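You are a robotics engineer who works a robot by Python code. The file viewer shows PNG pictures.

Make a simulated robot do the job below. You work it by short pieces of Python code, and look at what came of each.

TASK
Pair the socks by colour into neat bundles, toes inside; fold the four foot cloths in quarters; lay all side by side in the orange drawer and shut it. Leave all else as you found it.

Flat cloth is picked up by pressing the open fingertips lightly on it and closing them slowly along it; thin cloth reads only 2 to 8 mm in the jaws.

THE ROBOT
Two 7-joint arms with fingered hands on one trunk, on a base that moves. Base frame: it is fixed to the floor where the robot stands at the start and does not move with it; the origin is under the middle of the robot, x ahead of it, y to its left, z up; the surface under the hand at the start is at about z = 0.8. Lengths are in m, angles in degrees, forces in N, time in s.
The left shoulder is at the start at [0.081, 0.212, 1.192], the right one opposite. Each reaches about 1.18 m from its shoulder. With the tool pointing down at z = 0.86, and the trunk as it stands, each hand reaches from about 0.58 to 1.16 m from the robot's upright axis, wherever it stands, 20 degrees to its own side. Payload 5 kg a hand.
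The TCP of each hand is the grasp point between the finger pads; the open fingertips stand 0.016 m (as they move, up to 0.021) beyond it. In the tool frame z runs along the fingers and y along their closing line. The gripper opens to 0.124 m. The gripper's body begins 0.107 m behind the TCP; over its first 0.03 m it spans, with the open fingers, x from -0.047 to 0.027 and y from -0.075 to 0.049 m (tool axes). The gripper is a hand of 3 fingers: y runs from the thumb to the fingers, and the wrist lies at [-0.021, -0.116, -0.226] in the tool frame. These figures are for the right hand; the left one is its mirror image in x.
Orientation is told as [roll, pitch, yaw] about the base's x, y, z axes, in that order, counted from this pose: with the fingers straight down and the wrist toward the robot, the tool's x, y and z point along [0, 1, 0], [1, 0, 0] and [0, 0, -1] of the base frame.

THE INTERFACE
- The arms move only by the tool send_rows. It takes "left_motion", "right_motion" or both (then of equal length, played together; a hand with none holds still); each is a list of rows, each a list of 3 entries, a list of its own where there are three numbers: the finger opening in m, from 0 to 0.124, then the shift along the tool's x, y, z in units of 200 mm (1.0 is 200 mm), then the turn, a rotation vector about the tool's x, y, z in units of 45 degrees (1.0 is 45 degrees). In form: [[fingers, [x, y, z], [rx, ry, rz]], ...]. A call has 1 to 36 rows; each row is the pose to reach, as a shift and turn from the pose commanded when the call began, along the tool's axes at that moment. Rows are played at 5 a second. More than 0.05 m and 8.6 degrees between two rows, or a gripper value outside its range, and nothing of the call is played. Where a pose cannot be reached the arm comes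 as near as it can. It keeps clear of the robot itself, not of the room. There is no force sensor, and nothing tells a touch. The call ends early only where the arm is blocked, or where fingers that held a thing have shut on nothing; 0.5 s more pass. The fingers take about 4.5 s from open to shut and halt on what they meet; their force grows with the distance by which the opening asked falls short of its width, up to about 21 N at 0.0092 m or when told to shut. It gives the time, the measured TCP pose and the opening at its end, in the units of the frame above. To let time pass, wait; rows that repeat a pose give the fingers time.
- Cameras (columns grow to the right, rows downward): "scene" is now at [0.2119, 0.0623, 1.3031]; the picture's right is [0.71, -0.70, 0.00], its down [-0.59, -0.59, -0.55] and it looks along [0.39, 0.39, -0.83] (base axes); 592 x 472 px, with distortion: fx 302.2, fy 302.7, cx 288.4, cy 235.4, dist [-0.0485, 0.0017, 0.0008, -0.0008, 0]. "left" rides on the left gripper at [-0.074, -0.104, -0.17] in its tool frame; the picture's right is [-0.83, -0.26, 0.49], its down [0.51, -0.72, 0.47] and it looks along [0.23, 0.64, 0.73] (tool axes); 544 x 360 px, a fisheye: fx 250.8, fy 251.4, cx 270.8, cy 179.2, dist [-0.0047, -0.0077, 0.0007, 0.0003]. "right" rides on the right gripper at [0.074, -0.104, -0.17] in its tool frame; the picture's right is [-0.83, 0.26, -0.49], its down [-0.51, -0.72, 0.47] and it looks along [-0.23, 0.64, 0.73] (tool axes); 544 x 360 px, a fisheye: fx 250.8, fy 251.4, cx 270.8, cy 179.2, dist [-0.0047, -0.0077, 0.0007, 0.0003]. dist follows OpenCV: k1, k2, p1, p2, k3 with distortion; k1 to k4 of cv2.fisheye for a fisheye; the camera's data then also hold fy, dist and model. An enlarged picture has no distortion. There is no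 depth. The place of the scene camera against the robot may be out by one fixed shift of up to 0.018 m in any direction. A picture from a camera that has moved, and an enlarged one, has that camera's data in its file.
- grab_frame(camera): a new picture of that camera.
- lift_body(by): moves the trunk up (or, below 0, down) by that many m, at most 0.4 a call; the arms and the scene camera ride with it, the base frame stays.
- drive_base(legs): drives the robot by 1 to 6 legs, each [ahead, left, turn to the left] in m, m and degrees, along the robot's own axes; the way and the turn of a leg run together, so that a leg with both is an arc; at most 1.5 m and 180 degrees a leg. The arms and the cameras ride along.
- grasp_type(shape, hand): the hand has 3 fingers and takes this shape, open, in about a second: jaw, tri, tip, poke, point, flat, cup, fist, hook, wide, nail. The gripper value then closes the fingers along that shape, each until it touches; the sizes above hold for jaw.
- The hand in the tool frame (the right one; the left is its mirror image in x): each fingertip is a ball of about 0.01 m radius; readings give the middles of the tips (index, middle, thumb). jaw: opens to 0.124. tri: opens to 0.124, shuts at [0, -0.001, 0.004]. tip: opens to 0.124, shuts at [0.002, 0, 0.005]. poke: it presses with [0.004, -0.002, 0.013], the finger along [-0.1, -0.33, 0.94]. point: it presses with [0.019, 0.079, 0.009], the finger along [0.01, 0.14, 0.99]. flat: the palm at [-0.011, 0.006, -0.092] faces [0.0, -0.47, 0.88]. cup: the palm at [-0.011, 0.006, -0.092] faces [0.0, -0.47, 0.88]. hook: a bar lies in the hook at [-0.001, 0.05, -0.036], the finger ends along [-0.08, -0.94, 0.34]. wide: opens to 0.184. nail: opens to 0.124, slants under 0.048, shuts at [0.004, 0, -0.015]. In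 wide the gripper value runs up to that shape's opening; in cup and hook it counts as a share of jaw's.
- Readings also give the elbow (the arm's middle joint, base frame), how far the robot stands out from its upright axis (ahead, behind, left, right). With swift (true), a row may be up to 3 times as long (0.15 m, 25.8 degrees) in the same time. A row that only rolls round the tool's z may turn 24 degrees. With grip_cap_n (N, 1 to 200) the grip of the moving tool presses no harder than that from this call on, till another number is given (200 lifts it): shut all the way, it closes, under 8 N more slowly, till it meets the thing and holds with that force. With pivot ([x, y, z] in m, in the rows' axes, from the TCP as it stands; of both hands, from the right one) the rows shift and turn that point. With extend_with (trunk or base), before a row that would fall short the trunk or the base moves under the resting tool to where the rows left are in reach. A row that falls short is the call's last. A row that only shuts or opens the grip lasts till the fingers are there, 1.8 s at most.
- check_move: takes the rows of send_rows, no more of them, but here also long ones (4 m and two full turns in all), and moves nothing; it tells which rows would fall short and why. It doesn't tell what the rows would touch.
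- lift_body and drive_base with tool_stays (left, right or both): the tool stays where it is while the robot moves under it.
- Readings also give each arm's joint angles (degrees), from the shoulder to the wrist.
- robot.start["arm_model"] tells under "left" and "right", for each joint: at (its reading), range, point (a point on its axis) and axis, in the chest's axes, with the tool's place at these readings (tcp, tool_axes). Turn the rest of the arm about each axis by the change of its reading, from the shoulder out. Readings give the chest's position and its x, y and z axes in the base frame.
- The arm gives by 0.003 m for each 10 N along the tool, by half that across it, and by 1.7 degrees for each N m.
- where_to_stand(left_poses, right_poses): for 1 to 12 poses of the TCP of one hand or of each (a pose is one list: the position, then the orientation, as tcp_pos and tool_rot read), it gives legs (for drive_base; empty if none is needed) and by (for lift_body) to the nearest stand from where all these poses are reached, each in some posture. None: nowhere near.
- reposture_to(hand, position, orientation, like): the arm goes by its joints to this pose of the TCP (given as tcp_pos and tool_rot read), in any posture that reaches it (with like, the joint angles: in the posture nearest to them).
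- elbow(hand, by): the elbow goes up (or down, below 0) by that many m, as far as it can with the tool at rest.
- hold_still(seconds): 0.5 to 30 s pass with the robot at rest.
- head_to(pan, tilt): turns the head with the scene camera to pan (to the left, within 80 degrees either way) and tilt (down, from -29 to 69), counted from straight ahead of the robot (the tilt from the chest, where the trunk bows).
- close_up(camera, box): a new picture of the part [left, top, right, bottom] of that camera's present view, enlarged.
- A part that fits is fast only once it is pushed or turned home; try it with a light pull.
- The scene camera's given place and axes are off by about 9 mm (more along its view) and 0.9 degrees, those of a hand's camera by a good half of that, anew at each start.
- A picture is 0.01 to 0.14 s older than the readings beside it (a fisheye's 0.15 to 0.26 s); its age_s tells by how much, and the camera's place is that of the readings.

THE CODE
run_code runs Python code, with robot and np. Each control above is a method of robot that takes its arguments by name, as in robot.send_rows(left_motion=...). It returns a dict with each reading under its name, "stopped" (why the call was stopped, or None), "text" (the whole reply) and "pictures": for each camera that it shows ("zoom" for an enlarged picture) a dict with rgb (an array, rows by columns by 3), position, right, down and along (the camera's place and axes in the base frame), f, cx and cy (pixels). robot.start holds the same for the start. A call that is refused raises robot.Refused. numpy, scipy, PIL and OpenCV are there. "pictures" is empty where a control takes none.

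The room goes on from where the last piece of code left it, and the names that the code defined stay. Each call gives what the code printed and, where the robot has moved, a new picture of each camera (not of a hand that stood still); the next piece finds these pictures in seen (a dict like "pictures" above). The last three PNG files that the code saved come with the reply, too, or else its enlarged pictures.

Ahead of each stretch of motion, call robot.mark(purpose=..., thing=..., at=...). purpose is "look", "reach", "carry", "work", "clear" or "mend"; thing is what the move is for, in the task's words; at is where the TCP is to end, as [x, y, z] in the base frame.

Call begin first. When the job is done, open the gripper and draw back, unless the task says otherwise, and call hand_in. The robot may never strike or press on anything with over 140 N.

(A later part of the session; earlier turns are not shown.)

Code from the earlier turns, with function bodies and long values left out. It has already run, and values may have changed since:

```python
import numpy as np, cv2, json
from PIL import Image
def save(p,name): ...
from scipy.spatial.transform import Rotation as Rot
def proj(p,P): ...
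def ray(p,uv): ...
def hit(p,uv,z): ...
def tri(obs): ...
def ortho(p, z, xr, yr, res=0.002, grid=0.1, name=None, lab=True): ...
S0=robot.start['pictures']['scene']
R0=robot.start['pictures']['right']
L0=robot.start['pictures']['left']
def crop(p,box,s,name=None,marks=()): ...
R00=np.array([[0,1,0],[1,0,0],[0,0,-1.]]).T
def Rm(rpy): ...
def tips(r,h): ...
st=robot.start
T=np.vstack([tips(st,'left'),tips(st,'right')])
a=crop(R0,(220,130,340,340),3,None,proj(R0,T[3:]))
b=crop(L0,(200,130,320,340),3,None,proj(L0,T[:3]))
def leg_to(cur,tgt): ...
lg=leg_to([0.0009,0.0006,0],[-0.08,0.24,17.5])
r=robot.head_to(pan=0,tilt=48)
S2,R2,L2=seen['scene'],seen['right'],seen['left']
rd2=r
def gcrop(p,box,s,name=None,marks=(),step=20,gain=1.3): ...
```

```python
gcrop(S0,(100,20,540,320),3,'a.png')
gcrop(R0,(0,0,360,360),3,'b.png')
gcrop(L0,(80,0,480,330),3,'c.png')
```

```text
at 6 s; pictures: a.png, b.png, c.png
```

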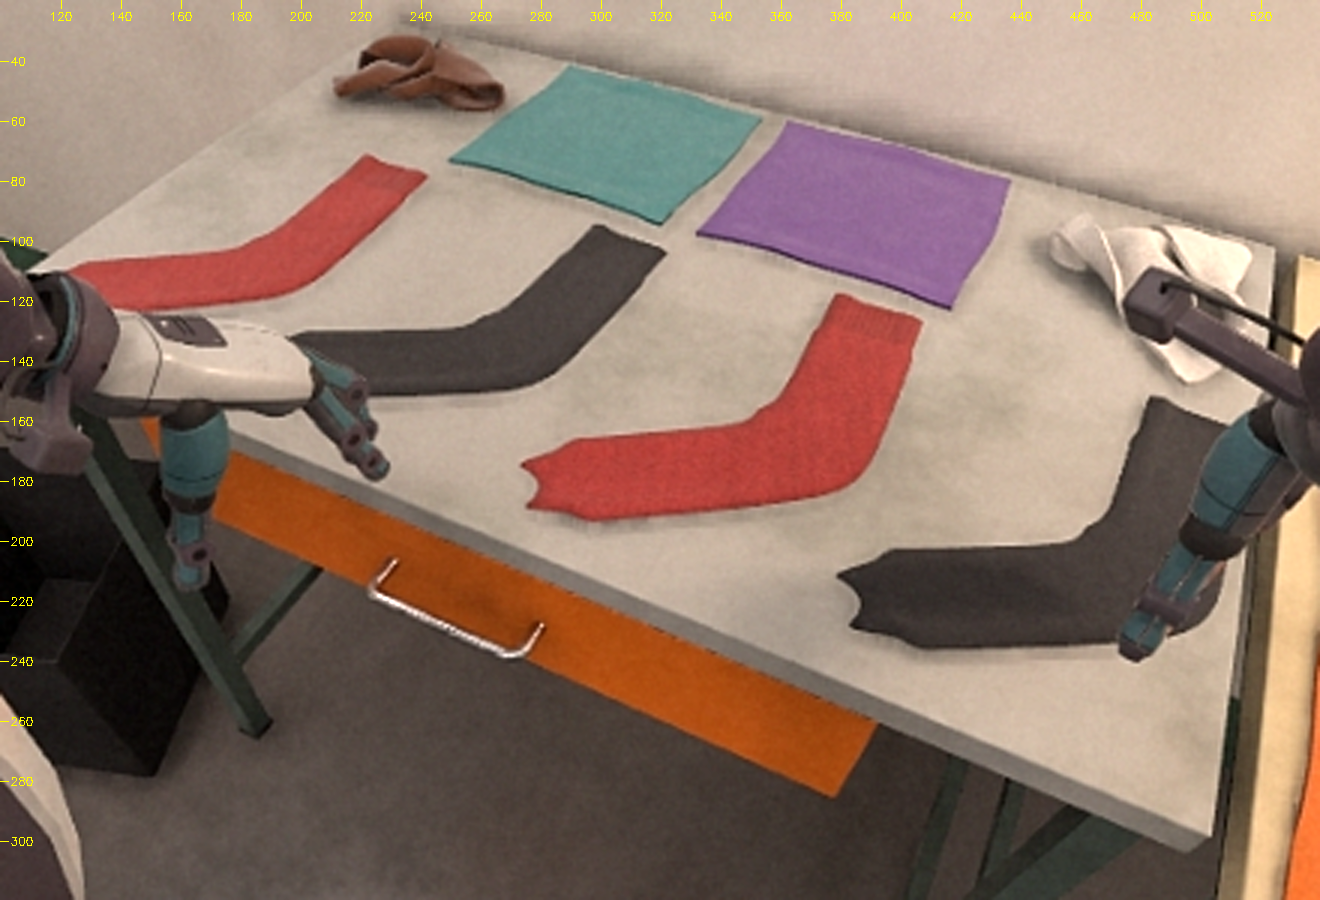

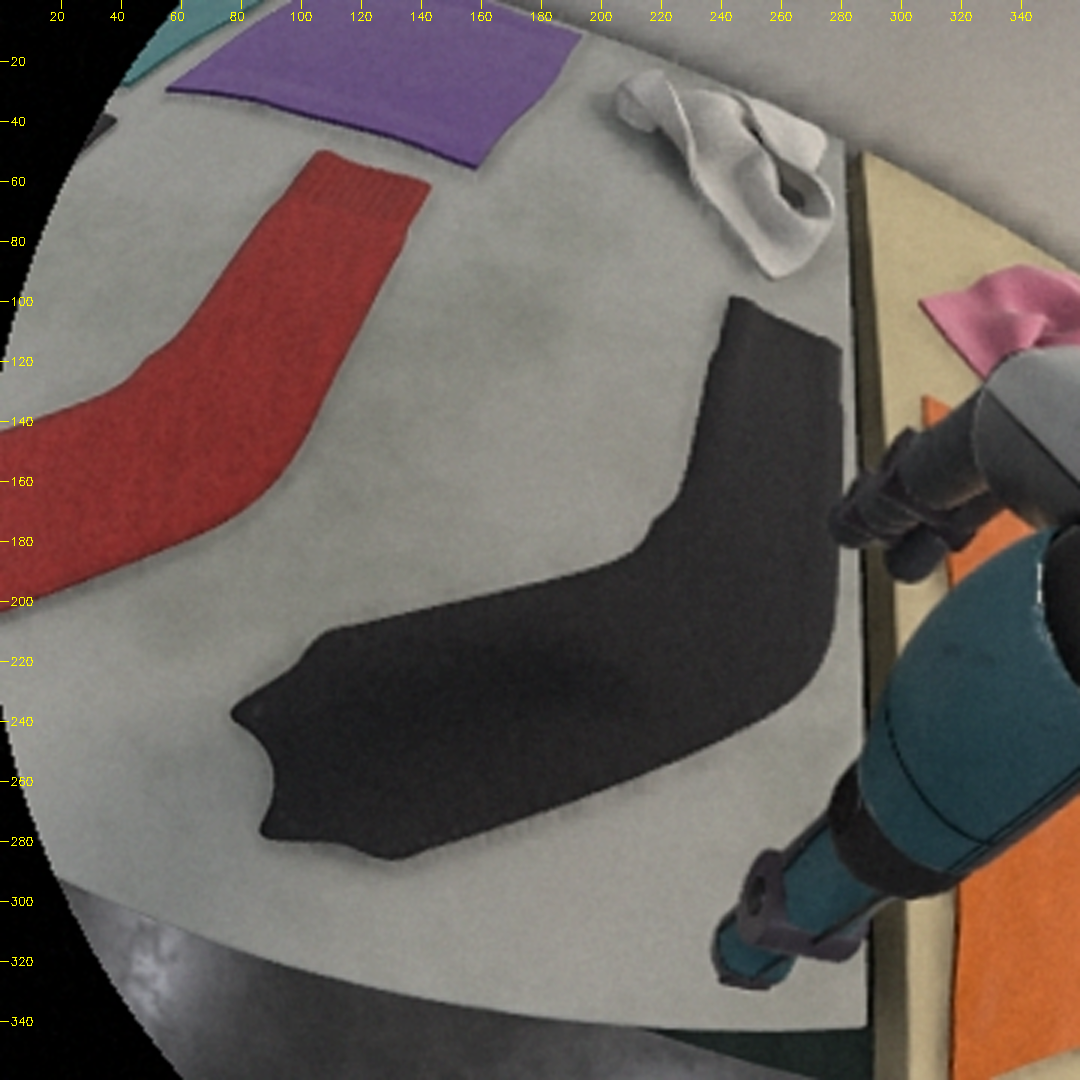

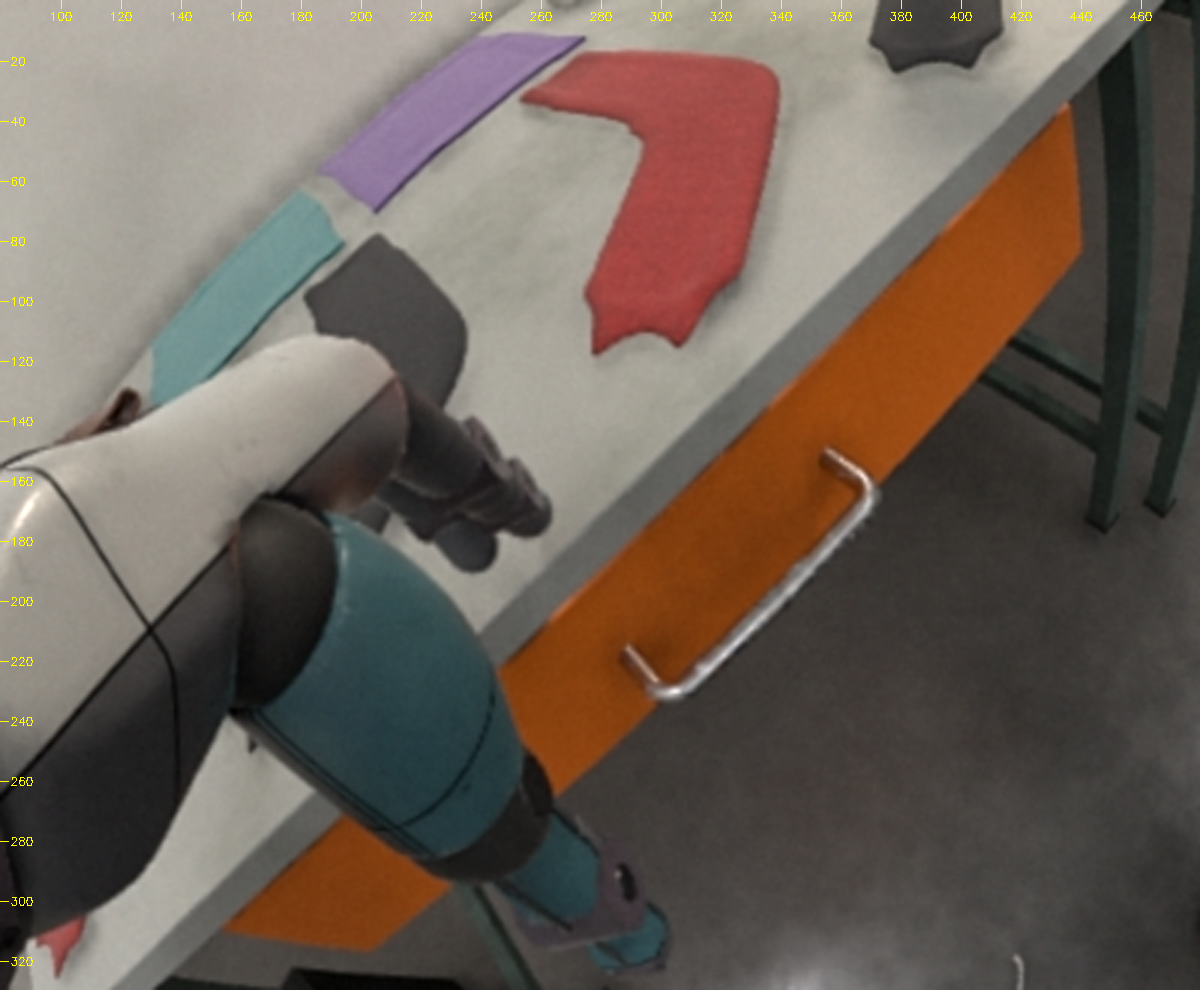

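```python
from scipy.optimize import least_squares
CB={'S2':(S2,(0,100),2.5),'R2':(R2,(0,0),2.5),'L2':(L2,(180,0),3),'S0':(S0,(100,20),3),'R0':(R0,(0,0),3),'L0':(L0,(80,0),3)}
def cu(k,c): 
    _,b,s=CB[k]; return np.array([b[0]+(c[0]+.5)/s-.5,b[1]+(c[1]+.5)/s-.5])
OBS={
'r1A':dict(S2=(125,383),L2=(113,333)),'r1B':dict(S2=(130,416),L2=(154,340),L0=(57,977)),
'r1L':dict(S2=(392,168),R2=(357,91),L2=(216,69),S0=(366,154)),'r1R':dict(S2=(461,170),R2=(428,134),S0=(427,176)),
'b1A':dict(S2=(399,375),R2=(131,430),L2=(453,105),S0=(290,338)),'b1B':dict(S2=(411,409),R2=(111,515),L2=(514,109)),
'b1L':dict(R2=(643,265),S0=(598,225),L0=(304,294)),'b1R':dict(R2=(726,329),S0=(666,253),L0=(379,233),R0=(117,120)),
'r2A':dict(S2=(709,385),S0=(521,464),L0=(594,354),R2=(602,752)),'r2B':dict(S2=(739,420),S0=(526,507),L0=(682,347),R2=(626,840)),
'r2L':dict(S0=(839,294),R0=(322,150),L0=(520,100)),'r2R':dict(S0=(922,321),R0=(431,185)),
'b2A':dict(S2=(991,376),S0=(837,576),R0=(231,714),L0=(894,72),R2=(944,847)),'b2B':dict(S2=(1027,411),S0=(849,625),R0=(261,833),L0=(971,68)),
'b2L':dict(S0=(1151,396),R0=(732,296)),'b2R':dict(R0=(842,348)),
'tNL':dict(S2=(471,153),R2=(456,120),S0=(449,160)),'tNR':dict(R2=(712,283),S0=(662,223),L0=(344,244)),
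'tFL':dict(S2=(519,50),R2=(590,55),S0=(570,66)),'tFR':dict(R2=(772,175),S0=(762,119)),
'pNL':dict(R2=(750,308),S0=(696,234),R0=(166,90),L0=(376,212)),'pNR':dict(S0=(951,309),R0=(477,168),L0=(586,38)),
'pFL':dict(R2=(793,188),S0=(788,121),L0=(322,172)),'pFR':dict(S0=(1010,181),R0=(582,36)),
'TFR':dict(S2=(1322,455),S0=(1211,835),R0=(866,1025)),'TFL':dict(S2=(57,452)),'TBR':dict(S0=(1275,246),R0=(843,141)),
'DL':dict(S2=(349,540),L2=(493,400),L0=(374,950)),'DR':dict(S2=(1035,541),S0=(834,797),L0=(1082,252)),
'HL':dict(S2=(612,511),L2=(786,155),S0=(395,562),L0=(627,652)),'HR':dict(S2=(769,511),L2=(903,93),S0=(541,626),L0=(828,455))}
FT=[('S2',(672,334),tips(rd2,'right')[2]),('S0',(1136,642),tips(st,'right')[2]),('S0',(190,573),tips(st,'left')[2]),('S0',(374,463),tips(st,'left')[0])]
def corr(p,e,shift=None,head=0):
    q=dict(p); A=np.stack([p['right'],p['down'],p['along']],1).astype(float)
    U,_,Vt=np.linalg.svd(A); A=U@Vt
    B=A@Rot.from_rotvec(e[3:6]).as_matrix()
    q['position']=p['position']+A@e[:3]
    if shift is not None: q['position']=q['position']+Rot.from_euler('z',head,degrees=True).apply(shift)
    q['right'],q['down'],q['along']=B.T
    return q
def odo(q,o):
    R=Rot.from_euler('z',o[2]).as_matrix(); q=dict(q)
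    q['position']=R@q['position']+[o[0],o[1],0]
    for k in('right','down','along'): q[k]=R@q[k]
    return q
names=list(OBS)
def cams(x):
    c={}
    for k,(p,_,_) in CB.items():
        e={'S':x[0:6],'R':x[6:12],'L':x[12:18]}[k[0]]
        q=corr(p,e,x[18:21] if k[0]=='S' else None,17.7 if k[1]=='2' else 0)
        if k[1]=='0': q=odo(q,x[21:24])
        c[k]=q
    return c
def res(x):
    c=cams(x); o=[]; zt=x[24]; P=x[25:].reshape(-1,3)
    for n,pt in zip(names,P):
        for k,uv in OBS[n].items(): o+=list((proj(c[k],pt)-cu(k,uv))/0.6)
        if n[0] in 'rb': o.append((pt[2]-zt-0.005)/0.002)
        if n[0] in 'tp': o.append((pt[2]-zt-0.003)/0.002)
        if n[0]=='T': o.append((pt[2]-zt)/0.001)
    for k,uv,pt in FT:
        if k[1]=='0': pt=Rot.from_euler('z',x[23]).apply(pt)+[x[21],x[22],0]
        o+=list((proj(c[k],pt)-cu(k,uv))/2.0)
    o+=list(x[0:3]/0.006)+list(x[3:6]/0.01)+list(x[6:9]/0.003)+list(x[9:12]/0.006)+list(x[12:15]/0.003)+list(x[15:18]/0.006)+list(x[18:21]/0.008)+list(x[21:24]/[0.005,0.005,0.005])
    return np.array(o)
P0=[hit(CB[list(OBS[n])[0]][0],cu(list(OBS[n])[0],list(OBS[n].values())[0]),0.8 if n[0] not in 'DH' else 0.7) for n in names]
x0=np.r_[np.zeros(24),0.8,np.ravel(P0)]
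sol=least_squares(res,x0,loss='soft_l1'); X=sol.x
np.set_printoptions(precision=4,suppress=True,linewidth=160)
print(X[:25],np.sqrt(np.mean(res(X)**2)))
cov=np.linalg.inv(sol.jac.T@sol.jac); print('sd',np.sqrt(np.diag(cov))[:25])
PT=dict(zip(names,X[25:].reshape(-1,3)))
d=PT['TFL']-PT['TFR']; print('heading',np.degrees(np.arctan2(d[1],d[0]))-90, np.linalg.norm(d))
HD=17.7; O=np.array([-0.0825,0.2367,0]); RT=Rot.from_euler('z',HD,degrees=True).as_matrix()
def toT(P): return (np.asarray(P,float)-O)@RT
def toB(P): return np.asarray(P,float)@RT.T+O
for n in names: print(n,toT(PT[n]))
```

```text
[ 0.0066  0.0033 -0.0011  0.0048  0.0059  0.0095 -0.0006 -0.0066  0.0005 -0.0021 -0.0062  0.0021  0.0004 -0.0025 -0.0008 -0.015   0.0059 -0.0033 -0.0041
 -0.0074 -0.0024 -0.     -0.0006 -0.0018  0.7941] 1.510384686351385
sd [0.0025 0.0036 0.0042 0.0023 0.0034 0.0033 0.0019 0.0025 0.0023 0.0029 0.0033 0.0034 0.0022 0.0026 0.0021 0.0034 0.0032 0.0032 0.0029 0.0027 0.0054 0.0021
 0.0026 0.0018 0.003 ]
heading 16.730238479439663 1.0685851185617856
r1A [0.6663 0.517  0.7982]
r1B [0.6284 0.4915 0.7991]
r1L [0.9881 0.3596 0.7996]
r1R [0.9817 0.2785 0.7991]
b1A [0.6732 0.2654 0.7985]
b1B [0.6338 0.2449 0.7987]
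b1L [0.9774 0.0794 0.8   ]
b1R [0.9677 0.0017 0.7981]
r2A [ 0.6562 -0.0099  0.7986]
r2B [ 0.619  -0.0354  0.7978]
r2L [ 0.9796 -0.1644  0.7996]
r2R [ 0.9758 -0.2428  0.7992]
b2A [ 0.6621 -0.2606  0.7989]
b2B [ 0.6233 -0.2818  0.7987]
b2L [ 0.9692 -0.4422  0.7991]
b2R [ 0.9614 -0.5203  0.7991]
tNL [1.0205 0.2759 0.7972]
tNR [1.0113 0.0256 0.7973]
tFL [1.278  0.2607 0.7973]
tFR [1.2622 0.0098 0.7972]
pNL [ 1.0099 -0.0117  0.7981]
pNR [ 1.0079 -0.2623  0.7981]
pFL [ 1.2688 -0.0194  0.797 ]
pFR [ 1.2639 -0.2688  0.797 ]
TFR [ 0.5768 -0.5254  0.7941]
TFL [0.5949 0.543  0.7941]
TBR [ 1.2833 -0.5373  0.794 ]
DL [0.5921 0.3414 0.6433]
DR [ 0.5817 -0.324   0.6433]
HL [0.5873 0.0786 0.7056]
HR [ 0.5845 -0.063   0.706 ]
at 6 s; pictures: none, as the robot has not moved
```

```python
CAL={'scene':X[0:6].copy(),'right':X[6:12].copy(),'left':X[12:18].copy(),'shift':X[18:21].copy()}
ZT=0.794
def camT(q):
    q=dict(q); q['position']=toT(q['position'])
    for k in('right','down','along'): q[k]=q[k]@RT
    return q
def C(p,cam,head=17.7):
    return camT(corr(p,CAL[cam],CAL['shift'] if cam=='scene' else None,head))
CC={k:camT(v) for k,v in cams(X).items()}
def bright(im,g=1.3): return np.clip(im*g,0,255).astype(np.uint8)
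ortho(CC['S0'],0.798,(0.55,1.32),(-0.6,0.6),0.001,grid=0.05,name='a.png')
ortho(CC['S2'],0.798,(0.55,1.32),(-0.6,0.6),0.001,grid=0.05,name='b.png')
ortho(CC['R0'],0.798,(0.55,1.32),(-0.6,0.0),0.001,grid=0.05,name='c.png')
```

```text
at 6 s; pictures: a.png, b.png, c.png
```

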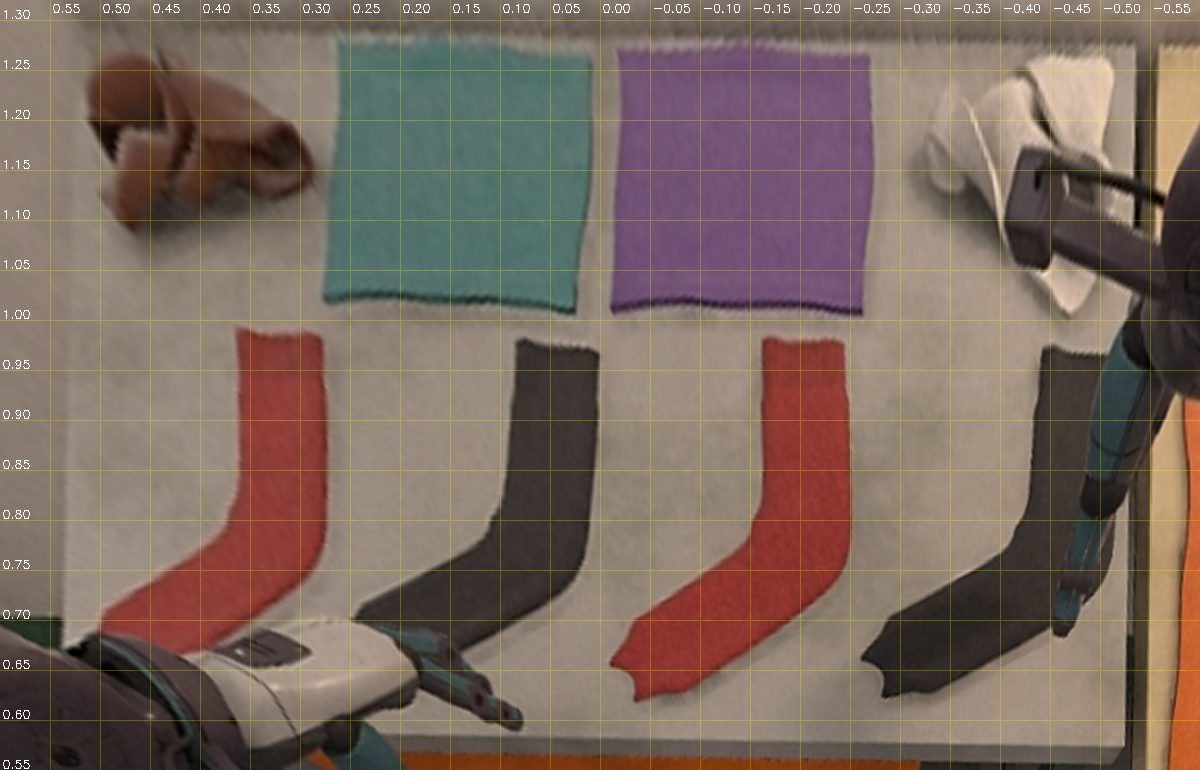

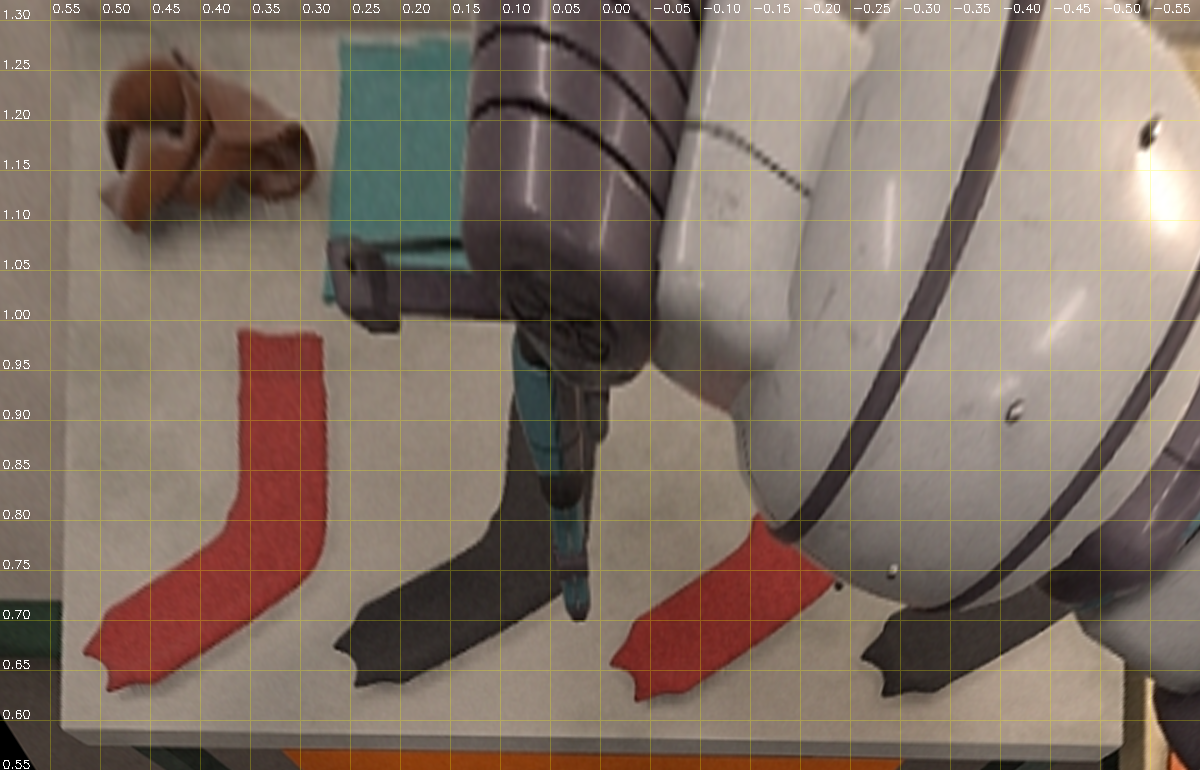

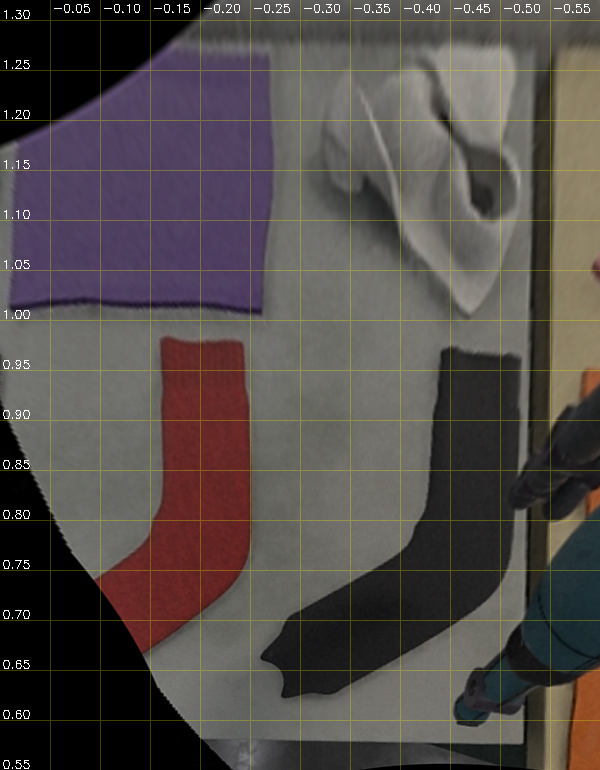

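```python
from scipy.interpolate import PchipInterpolator
# pose = [u,v,z,yaw,pitch,roll,gap] in the table frame T
def RP(q): return Rot.from_euler('ZYX',q[3:6],degrees=True).as_matrix()@R00
def measured(r,h):
    p=toT(r[h+'_tcp_pos']); M=RT.T@Rm(r[h+'_tool_rot'])@R00.T
    return np.r_[p,Rot.from_matrix(M).as_euler('ZYX',degrees=True),r[h+'_finger_gap']]
CMD={h:measured(rd2,h) for h in('left','right')}
for h in CMD: CMD[h][6]=0.124
LAST=[rd2]; FLOG=[]
def rows_of(q0,Q):
    R0_=RP(q0); o=[]
    for q in Q:
        s=R0_.T@(q[:3]-q0[:3])/0.2; w=Rot.from_matrix(R0_.T@RP(q)).as_rotvec(degrees=True)/45
        o.append([float(np.clip(q[6],0,GMAX[0])),[float(a) for a in s],[float(a) for a in w]])
    return o
GMAX=[0.124]
def ang(a,b): return np.degrees(Rot.from_matrix(RP(a).T@RP(b)).magnitude())
def plan(W,v=0.04,w=7.0,g=0.0055,n=None):
    # W: {hand:[waypoints]}, v: m per row (scalar or per segment), n: fixed rows per segment
    W={h:np.array([CMD[h]]+[np.array(q,float) for q in ws]) for h,ws in W.items()}
    K=len(next(iter(W.values())))-1; v=np.broadcast_to(v,K); dt=[]
    for k in range(K):
        d=max(max(np.linalg.norm(A[k+1,:3]-A[k,:3])/v[k],ang(A[k],A[k+1])/w,abs(A[k+1,6]-A[k,6])/g) for A in W.values())
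        dt.append(max(d,0.3) if n is None else np.broadcast_to(n,K)[k])
    t=np.r_[0,np.cumsum(dt)]; N=max(1,int(np.ceil(t[-1]-1e-6)))
    while True:
        ts=np.linspace(0,t[-1],N+1); Q={}
        for h,A in W.items():
            Q[h]=PchipInterpolator(t,A)(ts) if K>1 else A[0]+np.outer(ts/t[-1],A[1]-A[0])
        if all(np.linalg.norm(q[i+1,:3]-q[i,:3])<0.049 and ang(q[i],q[i+1])<8.4 for q in Q.values() for i in range(N)): break
        N+=1
    return {h:q[1:] for h,q in Q.items()}
def report(r,hs=('left','right')):
    LAST[0]=r
    if r['stopped']: print('STOPPED',r['stopped']); print(r['text'][:500])
    for h in hs:
        m=measured(r,h); ft=np.array(r[h+'_fingertips']); FLOG.append((h,r[h+'_finger_gap'],ft))
        tz=(ft@RP(m).T)[:,2]+m[2]-0.01
        print(h,'t=%.1f'%r['time'],'pos',m[:3].round(4),'ypr',m[3:6].round(1),'gap %.4f'%m[6],'err mm',((m[:3]-CMD[h][:3])*1000).round(1),'tip bottoms',tz.round(4))
def play(Q,**kw):
    N=len(next(iter(Q.values()))); k=int(np.ceil(N/36)); ed=np.linspace(0,N,k+1).round().astype(int)
    for a,b in zip(ed[:-1],ed[1:]):
        r=robot.send_rows(**{h+'_motion':rows_of(CMD[h],q[a:b]) for h,q in Q.items()},**kw)
        for h,q in Q.items(): CMD[h]=q[b-1].copy()
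        short=any(np.linalg.norm(measured(r,h)[:3]-CMD[h][:3])>0.012 for h in Q)
        if r['stopped'] or short:
            print('!!',r['text'][:700]); report(r,list(Q))
            for h in Q: CMD[h][:6]=measured(r,h)[:6]
            raise RuntimeError('stopped')
    report(r,list(Q)); return r
def go(L=None,R=None,v=0.04,w=7.0,g=0.0055,n=None,**kw):
    W={h:x for h,x in(('left',L),('right',R)) if x is not None}
    return play(plan(W,v,w,g,n),**kw)
def chk(L=None,R=None):
    W={h:x for h,x in(('left',L),('right',R)) if x is not None}
    r=robot.check_move(**{h+'_motion':rows_of(CMD[h],np.array(q,float)) for h,q in W.items()}); print(r['text']); return r
def mark(purpose,thing,q): robot.mark(purpose=purpose,thing=thing,at=[float(a) for a in toB(np.array(q[:3],float))])
def HEAD(): return LAST[0]['robot x, y, heading'][2]
def snap(cam): return C(robot.grab_frame(camera=cam)['pictures'][cam],cam,HEAD())
print(CMD)
Lw=[[0.50,0.35,0.90,-15,0,0,0.08],[0.66,-0.055,0.86,-55,0,0,0.055],[0.66,-0.055,0.815,-55,0,0,0.055],[0.67,-0.05,0.97,-55,0,0,0.055],[0.68,0.47,0.97,-55,0,0,0.055],[0.67,0.47,0.82,-55,0,0,0.055]]
Rw=[[0.8,-0.1,0.90,0,0,0,0.08],[0.94,-0.203,0.86,0,0,0,0.055],[0.94,-0.203,0.815,0,0,0,0.055],[0.93,-0.203,0.97,0,0,0,0.055],[0.93,0.32,0.97,0,0,0,0.055],[0.94,0.32,0.82,0,0,0,0.055]]
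chk(Lw,Rw);
```

```text
{'left': array([ 0.3719,  0.4718,  0.8468, -0.5   , -0.3   ,  0.1   ,  0.124 ]), 'right': array([ 0.6949,  0.0158,  0.9056, -0.2   , -0.3   ,  0.1   ,  0.124 ])}
left hand would fall short: row 1 (row 1: joint 4 at its end (1 is at the shoulder); short by 0.174 m and 14.0 degrees; another posture of the arm reaches the last pose; with extend_with the robot looks for a place from which the rows are in reach)
left fingertips at the last pose, as now bent (base frame): [[0.464, 0.838, 0.816], [0.479, 0.857, 0.815], [0.356, 0.931, 0.818]]
right fingertips at the last pose, as now bent (base frame): [[0.781, 0.857, 0.816], [0.789, 0.833, 0.815], [0.647, 0.805, 0.818]]
at 6 s; pictures: scene
```

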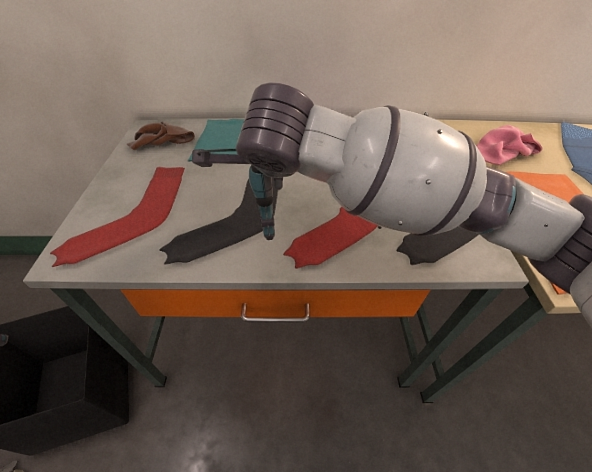

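```python
Lw[0]=[0.55,0.42,0.90,-15,0,0,0.08]
chk(Lw,Rw);
```

```text
every row is in reach
left fingertips at the last pose, as now bent (base frame): [[0.464, 0.838, 0.816], [0.479, 0.857, 0.815], [0.356, 0.931, 0.818]]
right fingertips at the last pose, as now bent (base frame): [[0.781, 0.857, 0.816], [0.789, 0.833, 0.815], [0.647, 0.805, 0.818]]
at 6 s; pictures: scene
```

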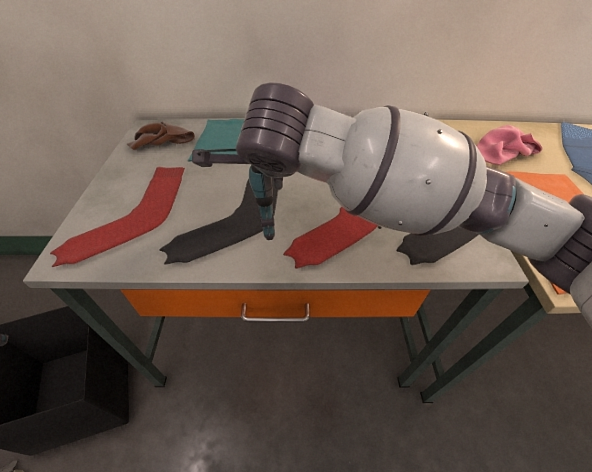

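```python
mark('reach','red sock',[0.666,-0.065,0.845])
r=go(L=[[0.53,0.43,0.885,-12,0,0,0.105],[0.66,0.17,0.885,-38,0,0,0.07],[0.666,-0.065,0.845,-55,0,0,0.05]],
     R=[[0.76,-0.04,0.90,0,0,0,0.105],[0.87,-0.145,0.88,0,0,0,0.07],[0.937,-0.201,0.845,0,0,0,0.05]])
print(r['left_fingertips'],r['right_fingertips'],r['left_joint angles'],r['right_joint angles'])
```

```text
left t=10.2 pos [ 0.6663 -0.065   0.8451] ypr [-55.    0.   -0.1] gap 0.0475 err mm [ 0.3 -0.   0.1] tip bottoms [0.8296 0.8304 0.8304]
right t=10.2 pos [ 0.9372 -0.2009  0.8455] ypr [-0.1 -0.1 -0.1] gap 0.0504 err mm [0.2 0.1 0.5] tip bottoms [0.8312 0.8305 0.8319]
[[-0.0075, 0.0334, 0.0055], [0.0148, 0.0346, 0.0047], [0.0001, -0.0354, 0.0047]] [[0.008, 0.034, 0.0043], [-0.0146, 0.0336, 0.0051], [0.0002, -0.0358, 0.0035]] [-54.0, 146.7, 68.1, 112.1, 64.5, -38.3, 37.3] [96.7, 36.3, -66.1, 80.3, 45.2, -67.0, 42.8]
at 10 s; pictures: scene, right, left
```

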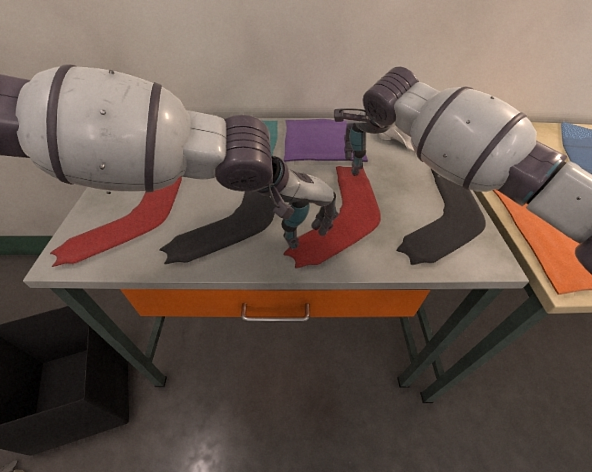

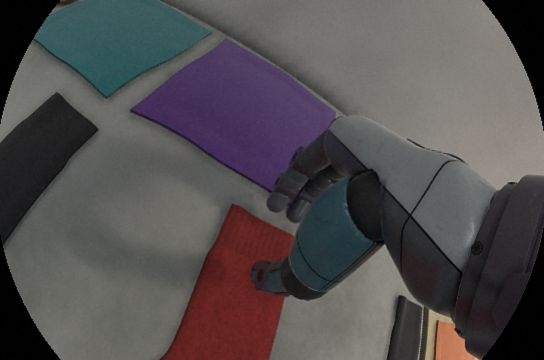

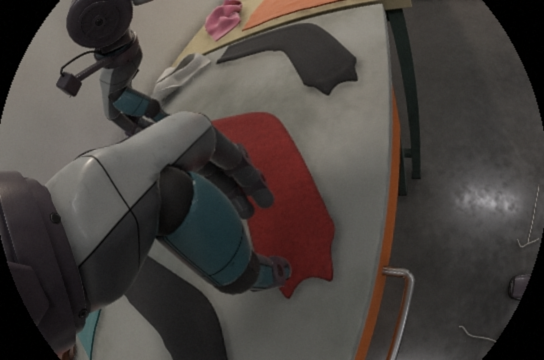

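```python
def tipsT(r,h):
    m=measured(r,h); return m[:3]+np.array(r[h+'_fingertips'])@RP(m).T
def top(p,z,c,half,res=0.0005,pts=(),gain=1.4,grid=0.05):
    hu,hv=(half,half) if np.isscalar(half) else half
    xr=(c[0]-hu,c[0]+hu); yr=(c[1]-hv,c[1]+hv)
    q=dict(p); q['rgb']=bright(p['rgb'],gain)
    im=ortho(q,z,xr,yr,res,grid)
    for P in pts: cv2.circle(im,(int(round((yr[1]-P[1])/res)),int(round((xr[1]-P[0])/res))),int(P[3]/res) if len(P)>3 else 3,(0,255,0),1)
    return im
def out(name,*ims):
    H=max(i.shape[0] for i in ims); Image.fromarray(np.hstack([np.pad(i,((0,H-i.shape[0]),(0,4),(0,0))) for i in ims])).save(name)
def now(): return {k:C(p,k,HEAD()) for k,p in seen.items() if k in CAL}
V=now(); V3=V; rd3=r; raw3=dict(seen)
tp=[np.r_[t,0.01] for h in('left','right') for t in tipsT(r,h)]+[toT(PT[n]) for n in PT if n[0] in 'rbtp']
out('a.png',top(V['left'],0.798,(0.68,-0.06),0.14,pts=tp),top(V['right'],0.798,(0.96,-0.13),0.14,pts=tp))
out('b.png',top(V['scene'],0.798,(0.8,0),(0.25,0.6),0.001,pts=tp,gain=1))
```

```text
at 10 s; pictures: a.png, b.png
```

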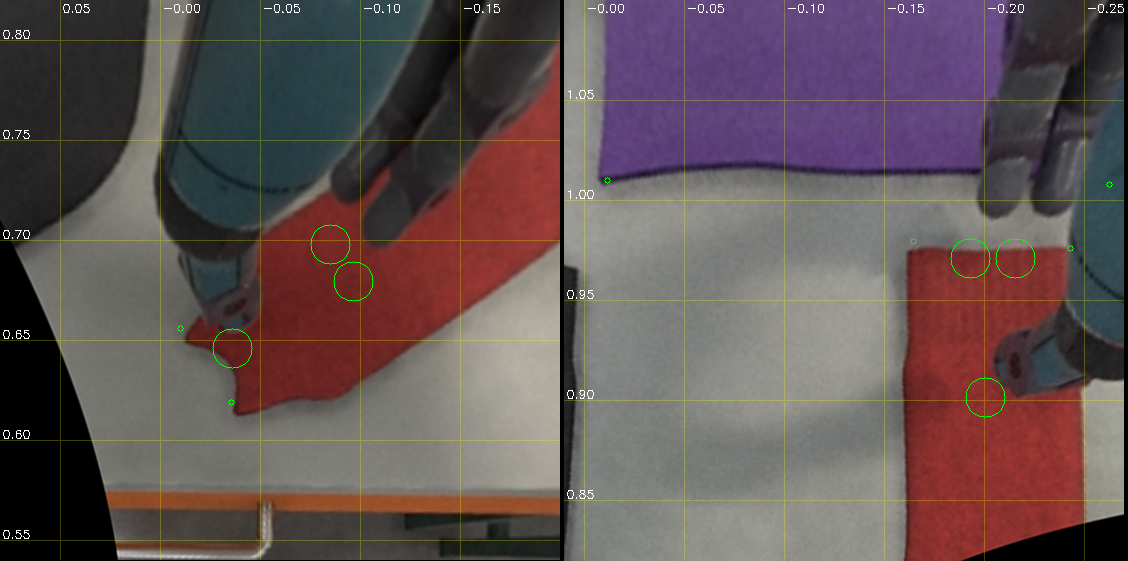

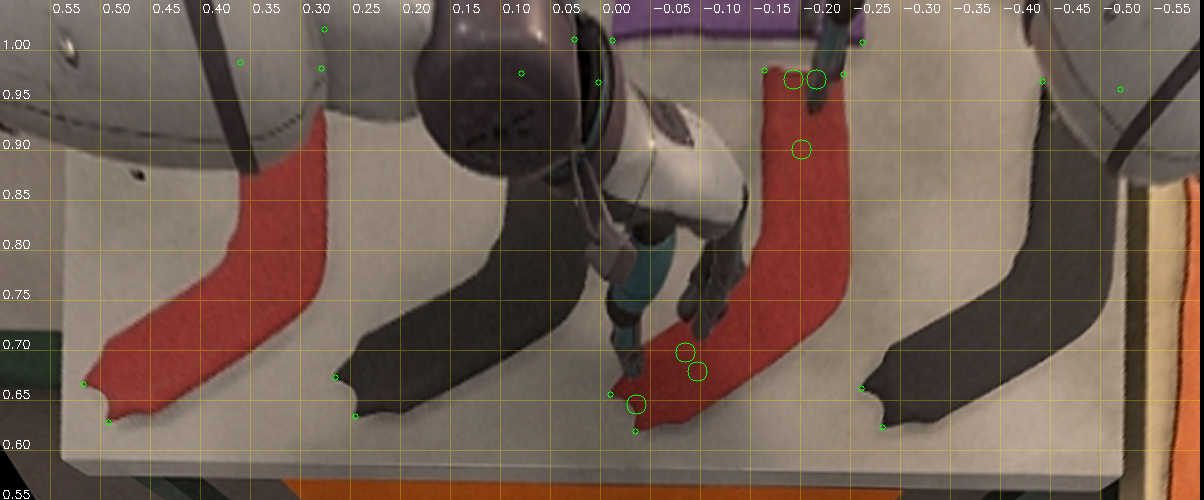

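```python
mark('reach','red sock',[0.665,-0.068,0.811])
r=go(L=[[0.665,-0.068,0.811,-55,0,0,0.05]],R=[[0.934,-0.199,0.811,0,0,0,0.05]],v=0.009)
print(r['left_fingertips'],r['right_fingertips'])
```

```text
left t=11.5 pos [ 0.6651 -0.0686  0.8189] ypr [-54.9  -0.6  -0.1] gap 0.0482 err mm [ 0.1 -0.6  7.9] tip bottoms [0.8038 0.8039 0.8046]
right t=11.5 pos [ 0.9343 -0.1982  0.8202] ypr [-0.1 -0.4 -0.1] gap 0.0502 err mm [0.3 0.8 9.2] tip bottoms [0.8061 0.8063 0.8064]
[[-0.0075, 0.0334, 0.0055], [0.0159, 0.0345, 0.0053], [0.0003, -0.0362, 0.0039]] [[0.008, 0.034, 0.0043], [-0.016, 0.0347, 0.0042], [-0.0009, -0.0347, 0.0036]]
at 12 s; pictures: scene, right, left
```

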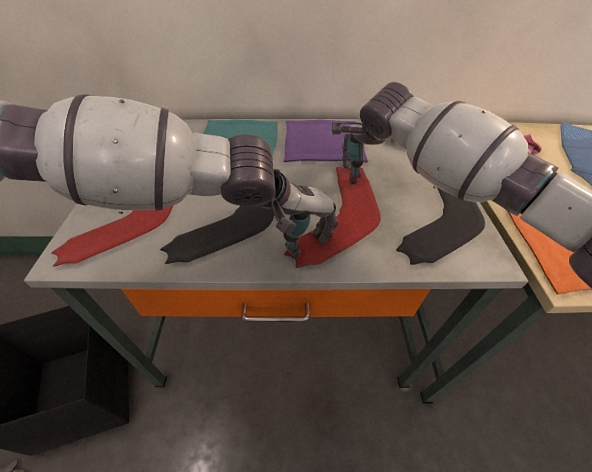

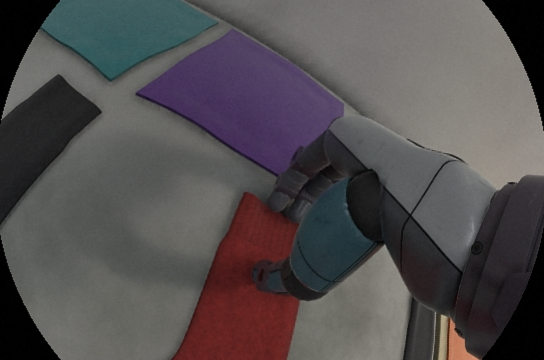

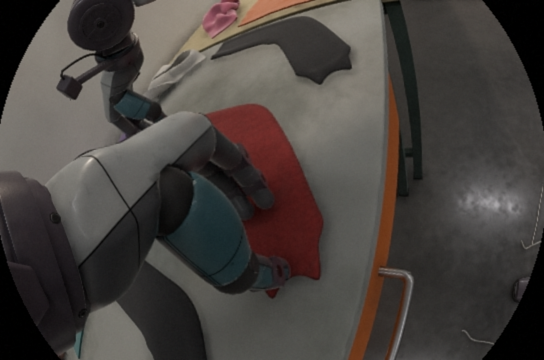

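```python
def dirv(yaw): return np.array([np.cos(np.radians(yaw)),np.sin(np.radians(yaw)),0])
def sh(q,du=0,dv=0,dz=0,along=0,gap=None,z=None,yaw=None,pitch=None,roll=None):
    q=np.array(q,float); q[:3]+=np.array([du,dv,dz])+along*dirv(q[3])
    if gap is not None: q[6]=gap
    if z is not None: q[2]=z
    if yaw is not None: q[3]=yaw
    if pitch is not None: q[4]=pitch
    if roll is not None: q[5]=roll
    return q
mark('reach','red sock',[0.675,-0.083,0.817])
l0=sh(CMD['left'],z=0.8172); r0=sh(CMD['right'],z=0.8184)
l1=sh(l0,along=0.018,gap=0); r1=sh(r0,along=-0.018,gap=0)
r=go(L=[l0,l1,l1],R=[r0,r1,r1],n=[1,11,2])
print(r['left_fingertips'],r['right_fingertips'])
```

```text
left t=15.3 pos [ 0.6742 -0.0797  0.8184] ypr [-54.9   0.    0.2] gap 0.0065 err mm [-1.2  3.   1.2] tip bottoms [0.8054 0.8066 0.8084]
right t=15.3 pos [ 0.9161 -0.1988  0.8192] ypr [-0.1 -0.2 -0.1] gap 0.0082 err mm [0.1 0.2 0.8] tip bottoms [0.8057 0.8071 0.8091]
[[-0.0075, 0.009, 0.003], [0.0159, 0.008, 0.0019], [-0.0003, -0.0028, 0.0]] [[0.007, 0.0127, 0.0035], [-0.0152, 0.0087, 0.0022], [0.0011, -0.0044, 0.0001]]
at 15 s; pictures: scene, right, left
```

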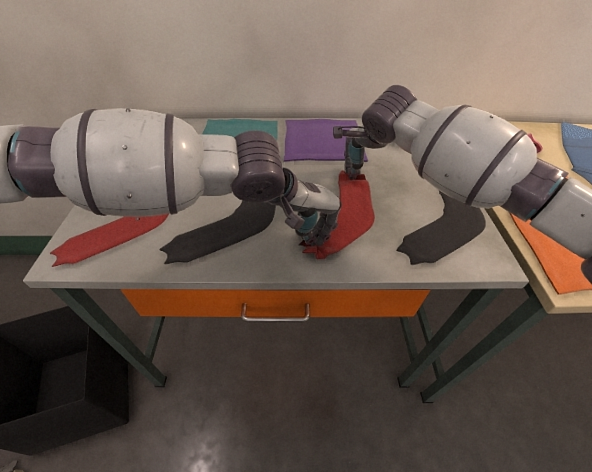

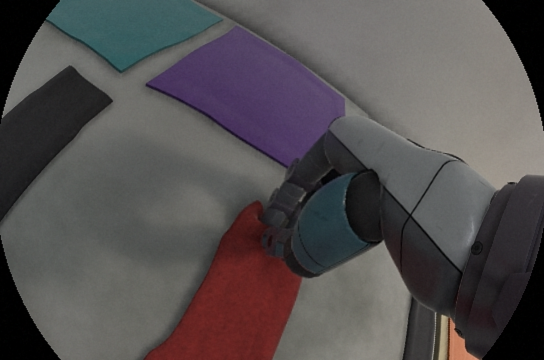

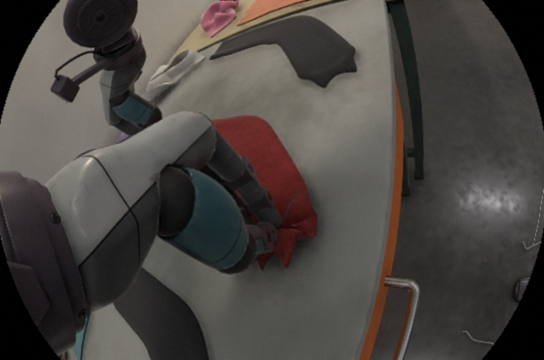

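```python
gl,gr=CMD['left'].copy(),CMD['right'].copy()
nout=np.array([-0.43,-0.90])
tl=sh(gl,0.010,0.527); tr=sh(gr,0.007,0.5226)
def off(q,o,dz): return sh(q,nout[0]*o,nout[1]*o,dz)
mark('carry','red sock',off(tl,0.04,0.14))
r=go(L=[off(gl,0.01,0.05),sh(gl,0,0.03,0.14),sh(gl,0,0.22,0.16),off(tl,0.04,0.14)],
     R=[off(gr,0.01,0.05),sh(gr,0,0.03,0.14),sh(gr,0,0.22,0.16),off(tr,0.04,0.14)],v=[0.02,0.03,0.04,0.035])
print(r['left_joint angles'],r['right_joint angles'])
```

```text
!! time: 16.6
left_tcp_pos: [0.5845, 0.3646, 0.819]
left_tool_rot: [0.2, -0.1, -37.2]
left_finger_gap: 0.0029
left_shape: jaw
left_fingertips: [[-0.0091, 0.008, 0.004], [0.0155, 0.0071, 0.0022], [-0.0003, -0.0028, 0.0]]
left_joint angles: [-66.0, 146.8, 79.6, 109.3, 60.7, -45.6, 32.2]
left_elbow: [0.259, 0.8082, 1.1371]
left hand out of reach, approached as far as the arm can: row 1 (row 1: joint 1, 2 at its end (1 is at the shoulder); short by 0.019 m and 0.0 degrees)
right_tcp_pos: [0.8512, 0.3177, 0.8354]
right_tool_rot: [-0.1, -0.1, 17.6]
right_finger_gap: 0.0079
right_shape: jaw
right_fingertips: [[0.007, 0.0127, 0.0035], [-0.0145, 0.0084, 0.0026], [0.0011, -0.0044, 0.0001]]
right_joint an
left t=16.6 pos [ 0.6743 -0.0809  0.819 ] ypr [-54.9  -0.1   0.2] gap 0.0029 err mm [   6.2 -489.2 -138.2] tip bottoms [0.805  0.8069 0.809 ]
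right t=16.6 pos [ 0.9141 -0.2067  0.8354] ypr [-0.1 -0.1 -0.1] gap 0.0079 err mm [   8.3 -494.3 -123. ] tip bottoms [0.8219 0.8228 0.8253]
Traceback (most recent call last):
  File "code16", line 7, in <module>
    r=go(L=[off(gl,0.01,0.05),sh(gl,0,0.03,0.14),sh(gl,0,0.22,0.16),off(tl,0.04,0.14)],
  File "code10", line 54, in go
    return play(plan(W,v,w,g,n),**kw)
  File "code10", line 50, in play
    raise RuntimeError('stopped')
RuntimeError: stopped
at 17 s; pictures: scene, right, left
```

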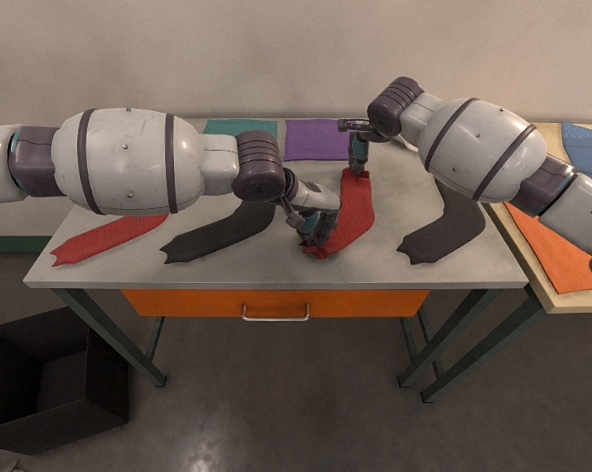

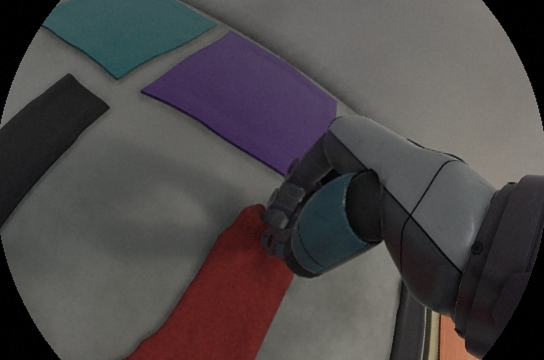

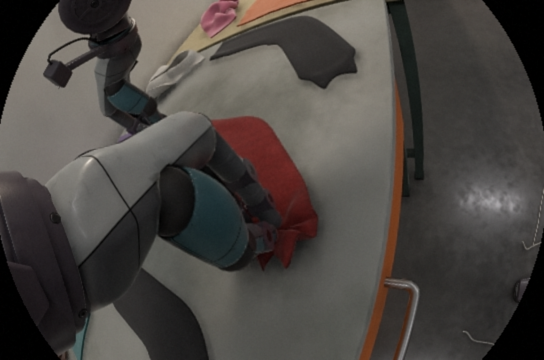

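```python
AM=robot.start['arm_model']
def fk(h,q,r=None):
    r=r or LAST[0]; m=AM[h]; Rr=np.eye(3); t=np.zeros(3); pts=[]
    for i in range(7):
        a=np.array(m['axis'][i]); a=a/np.linalg.norm(a); p=np.array(m['point'][i]); pts.append(Rr@p+t)
        Ri=Rot.from_rotvec(a*np.radians(q[i]-m['at'][i])).as_matrix(); t=t+Rr@(p-Ri@p); Rr=Rr@Ri
    Cx=np.array(r['chest axes']).T; cp=np.array(r['chest position'])
    f=lambda p: toT(Cx@p+cp)
    return f(Rr@np.array(m['tcp'])+t),RT.T@Cx@Rr@np.array(m['tool_axes']).T,[f(p) for p in pts]
def ik(h,pose,q0,elbow_z=None,r=None):
    lo,hi=np.array(AM[h]['range']).T
    def f(q):
        p,Rr,pts=fk(h,q,r); e=list((p-pose[:3])*1000)+list(Rot.from_matrix(RP(pose).T@Rr).as_rotvec(degrees=True)*3)
        e+=list((q-q0)*0.005)
        if elbow_z is not None: e.append((pts[3][2]-elbow_z)*50)
        return e
    s=least_squares(f,np.clip(q0,lo+.01,hi-.01),bounds=(lo,hi)); return s.x.round(1),np.linalg.norm(s.fun[:6]).round(1),fk(h,s.x,r)[2][3].round(3)
print(fk('left',LAST[0]['left_joint angles'])[0],CMD)
for ez in(1.0,1.1,1.2,1.3):
    print(ez,ik('left',CMD['left'],np.array(LAST[0]['left_joint angles']),ez),ik('left',CMD['left'],np.array([96,36,-66,100,45,-67,43.]),ez))
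def dry(L=None,R=None,v=0.04,w=7.0,g=0.0055,n=None):
    W={h:x for h,x in(('left',L),('right',R)) if x is not None}; Q=plan(W,v,w,g,n)
    N=len(next(iter(Q.values()))); idx=np.arange(N) if N<=36 else np.linspace(0,N-1,36).round().astype(int)
    t=robot.check_move(**{h+'_motion':rows_of(CMD[h],q[idx]) for h,q in Q.items()})['text']
    t='\n'.join(l for l in t.split('\n') if 'fingertips' not in l); print(N,'rows:',t); return 'every row is in reach' in t
CMD['left'][6]=0; CMD['right'][6]=0
Lw=[sh(gl,0,0.02,0.05),sh(gl,0,0.07,0.13),sh(gl,0,0.22,0.16),off(tl,0.04,0.14)]
Rw=[sh(gr,0,0.02,0.05),sh(gr,0,0.07,0.13),sh(gr,0,0.22,0.16),off(tr,0.04,0.14)]
dry(Lw,Rw,v=[0.02,0.03,0.04,0.035])
```

```text
[ 0.6745 -0.0806  0.8186] {'left': array([  0.6743,  -0.0809,   0.819 , -54.9   ,  -0.1   ,   0.2   ,   0.    ]), 'right': array([ 0.9141, -0.2067,  0.8354, -0.1   , -0.1   , -0.1   ,  0.    ])}
1.0 (array([-66. , 146.8,  79.6, 109.3,  60.6, -45.6,  32.4]), np.float64(0.0), array([0.499, 0.441, 1.137])) (array([ 92.4,  32.3, -74.1, 109.4,  55.6, -62.3,  19.6]), np.float64(0.0), array([0.46 , 0.435, 1.   ]))
1.1 (array([-66. , 146.8,  79.6, 109.3,  60.6, -45.6,  32.3]), np.float64(0.0), array([0.499, 0.441, 1.137])) (array([108.3,  33.8, -93.4, 109.4,  59.7, -50.1,  28.9]), np.float64(0.0), array([0.49 , 0.444, 1.1  ]))
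1.2 (array([-64. , 147. ,  77.1, 109.4,  60.8, -43.8,  33.7]), np.float64(0.8), array([0.501, 0.439, 1.15 ])) (array([ 123.6,   30.8, -112.1,  109.4,   61.4,  -37.7,   38.9]), np.float64(0.0), array([0.51 , 0.425, 1.2  ]))
1.3 (array([-62.9, 147. ,  75.7, 109.6,  60.8, -42.5,  34.5]), np.float64(2.0), array([0.501, 0.44 , 1.157])) (array([ 137.5,   23.3, -129.9,  109.4,   58.2,  -24.1,   54.1]), np.float64(0.0), array([0.52 , 0.373, 1.3  ]))
18 rows: every row is in reach
at 17 s; pictures: scene
```

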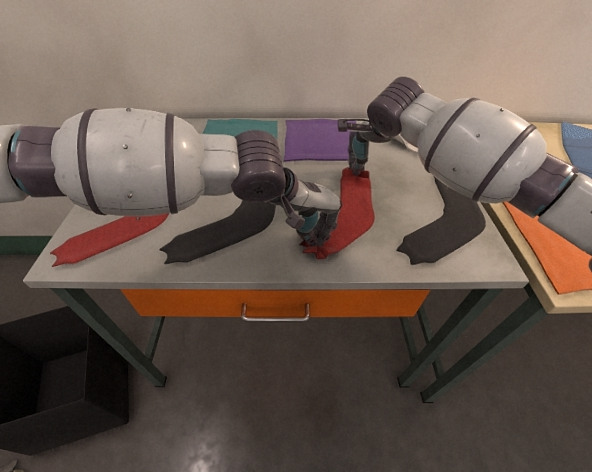

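```python
mark('carry','red sock',Lw[-1])
r=go(Lw,Rw,v=[0.02,0.03,0.04,0.035])
print(r['left_joint angles'],r['right_joint angles'])
```

```text
left t=20.9 pos [0.6694 0.4081 0.9543] ypr [-54.9  -0.1  -0.2] gap 0.0024 err mm [ 1.2 -0.1 -2.9] tip bottoms [0.9411 0.9421 0.9443]
right t=20.9 pos [0.9051 0.2859 0.9587] ypr [ 0.3  0.2 -0.1] gap 0.0079 err mm [-0.7 -1.7  0.3] tip bottoms [0.9451 0.9461 0.9486]
[-46.7, 100.9, 73.9, 104.6, 113.1, -54.6, -37.2] [116.9, -9.1, -84.1, 52.8, 50.4, -75.8, 64.4]
at 21 s; pictures: scene, right, left
```

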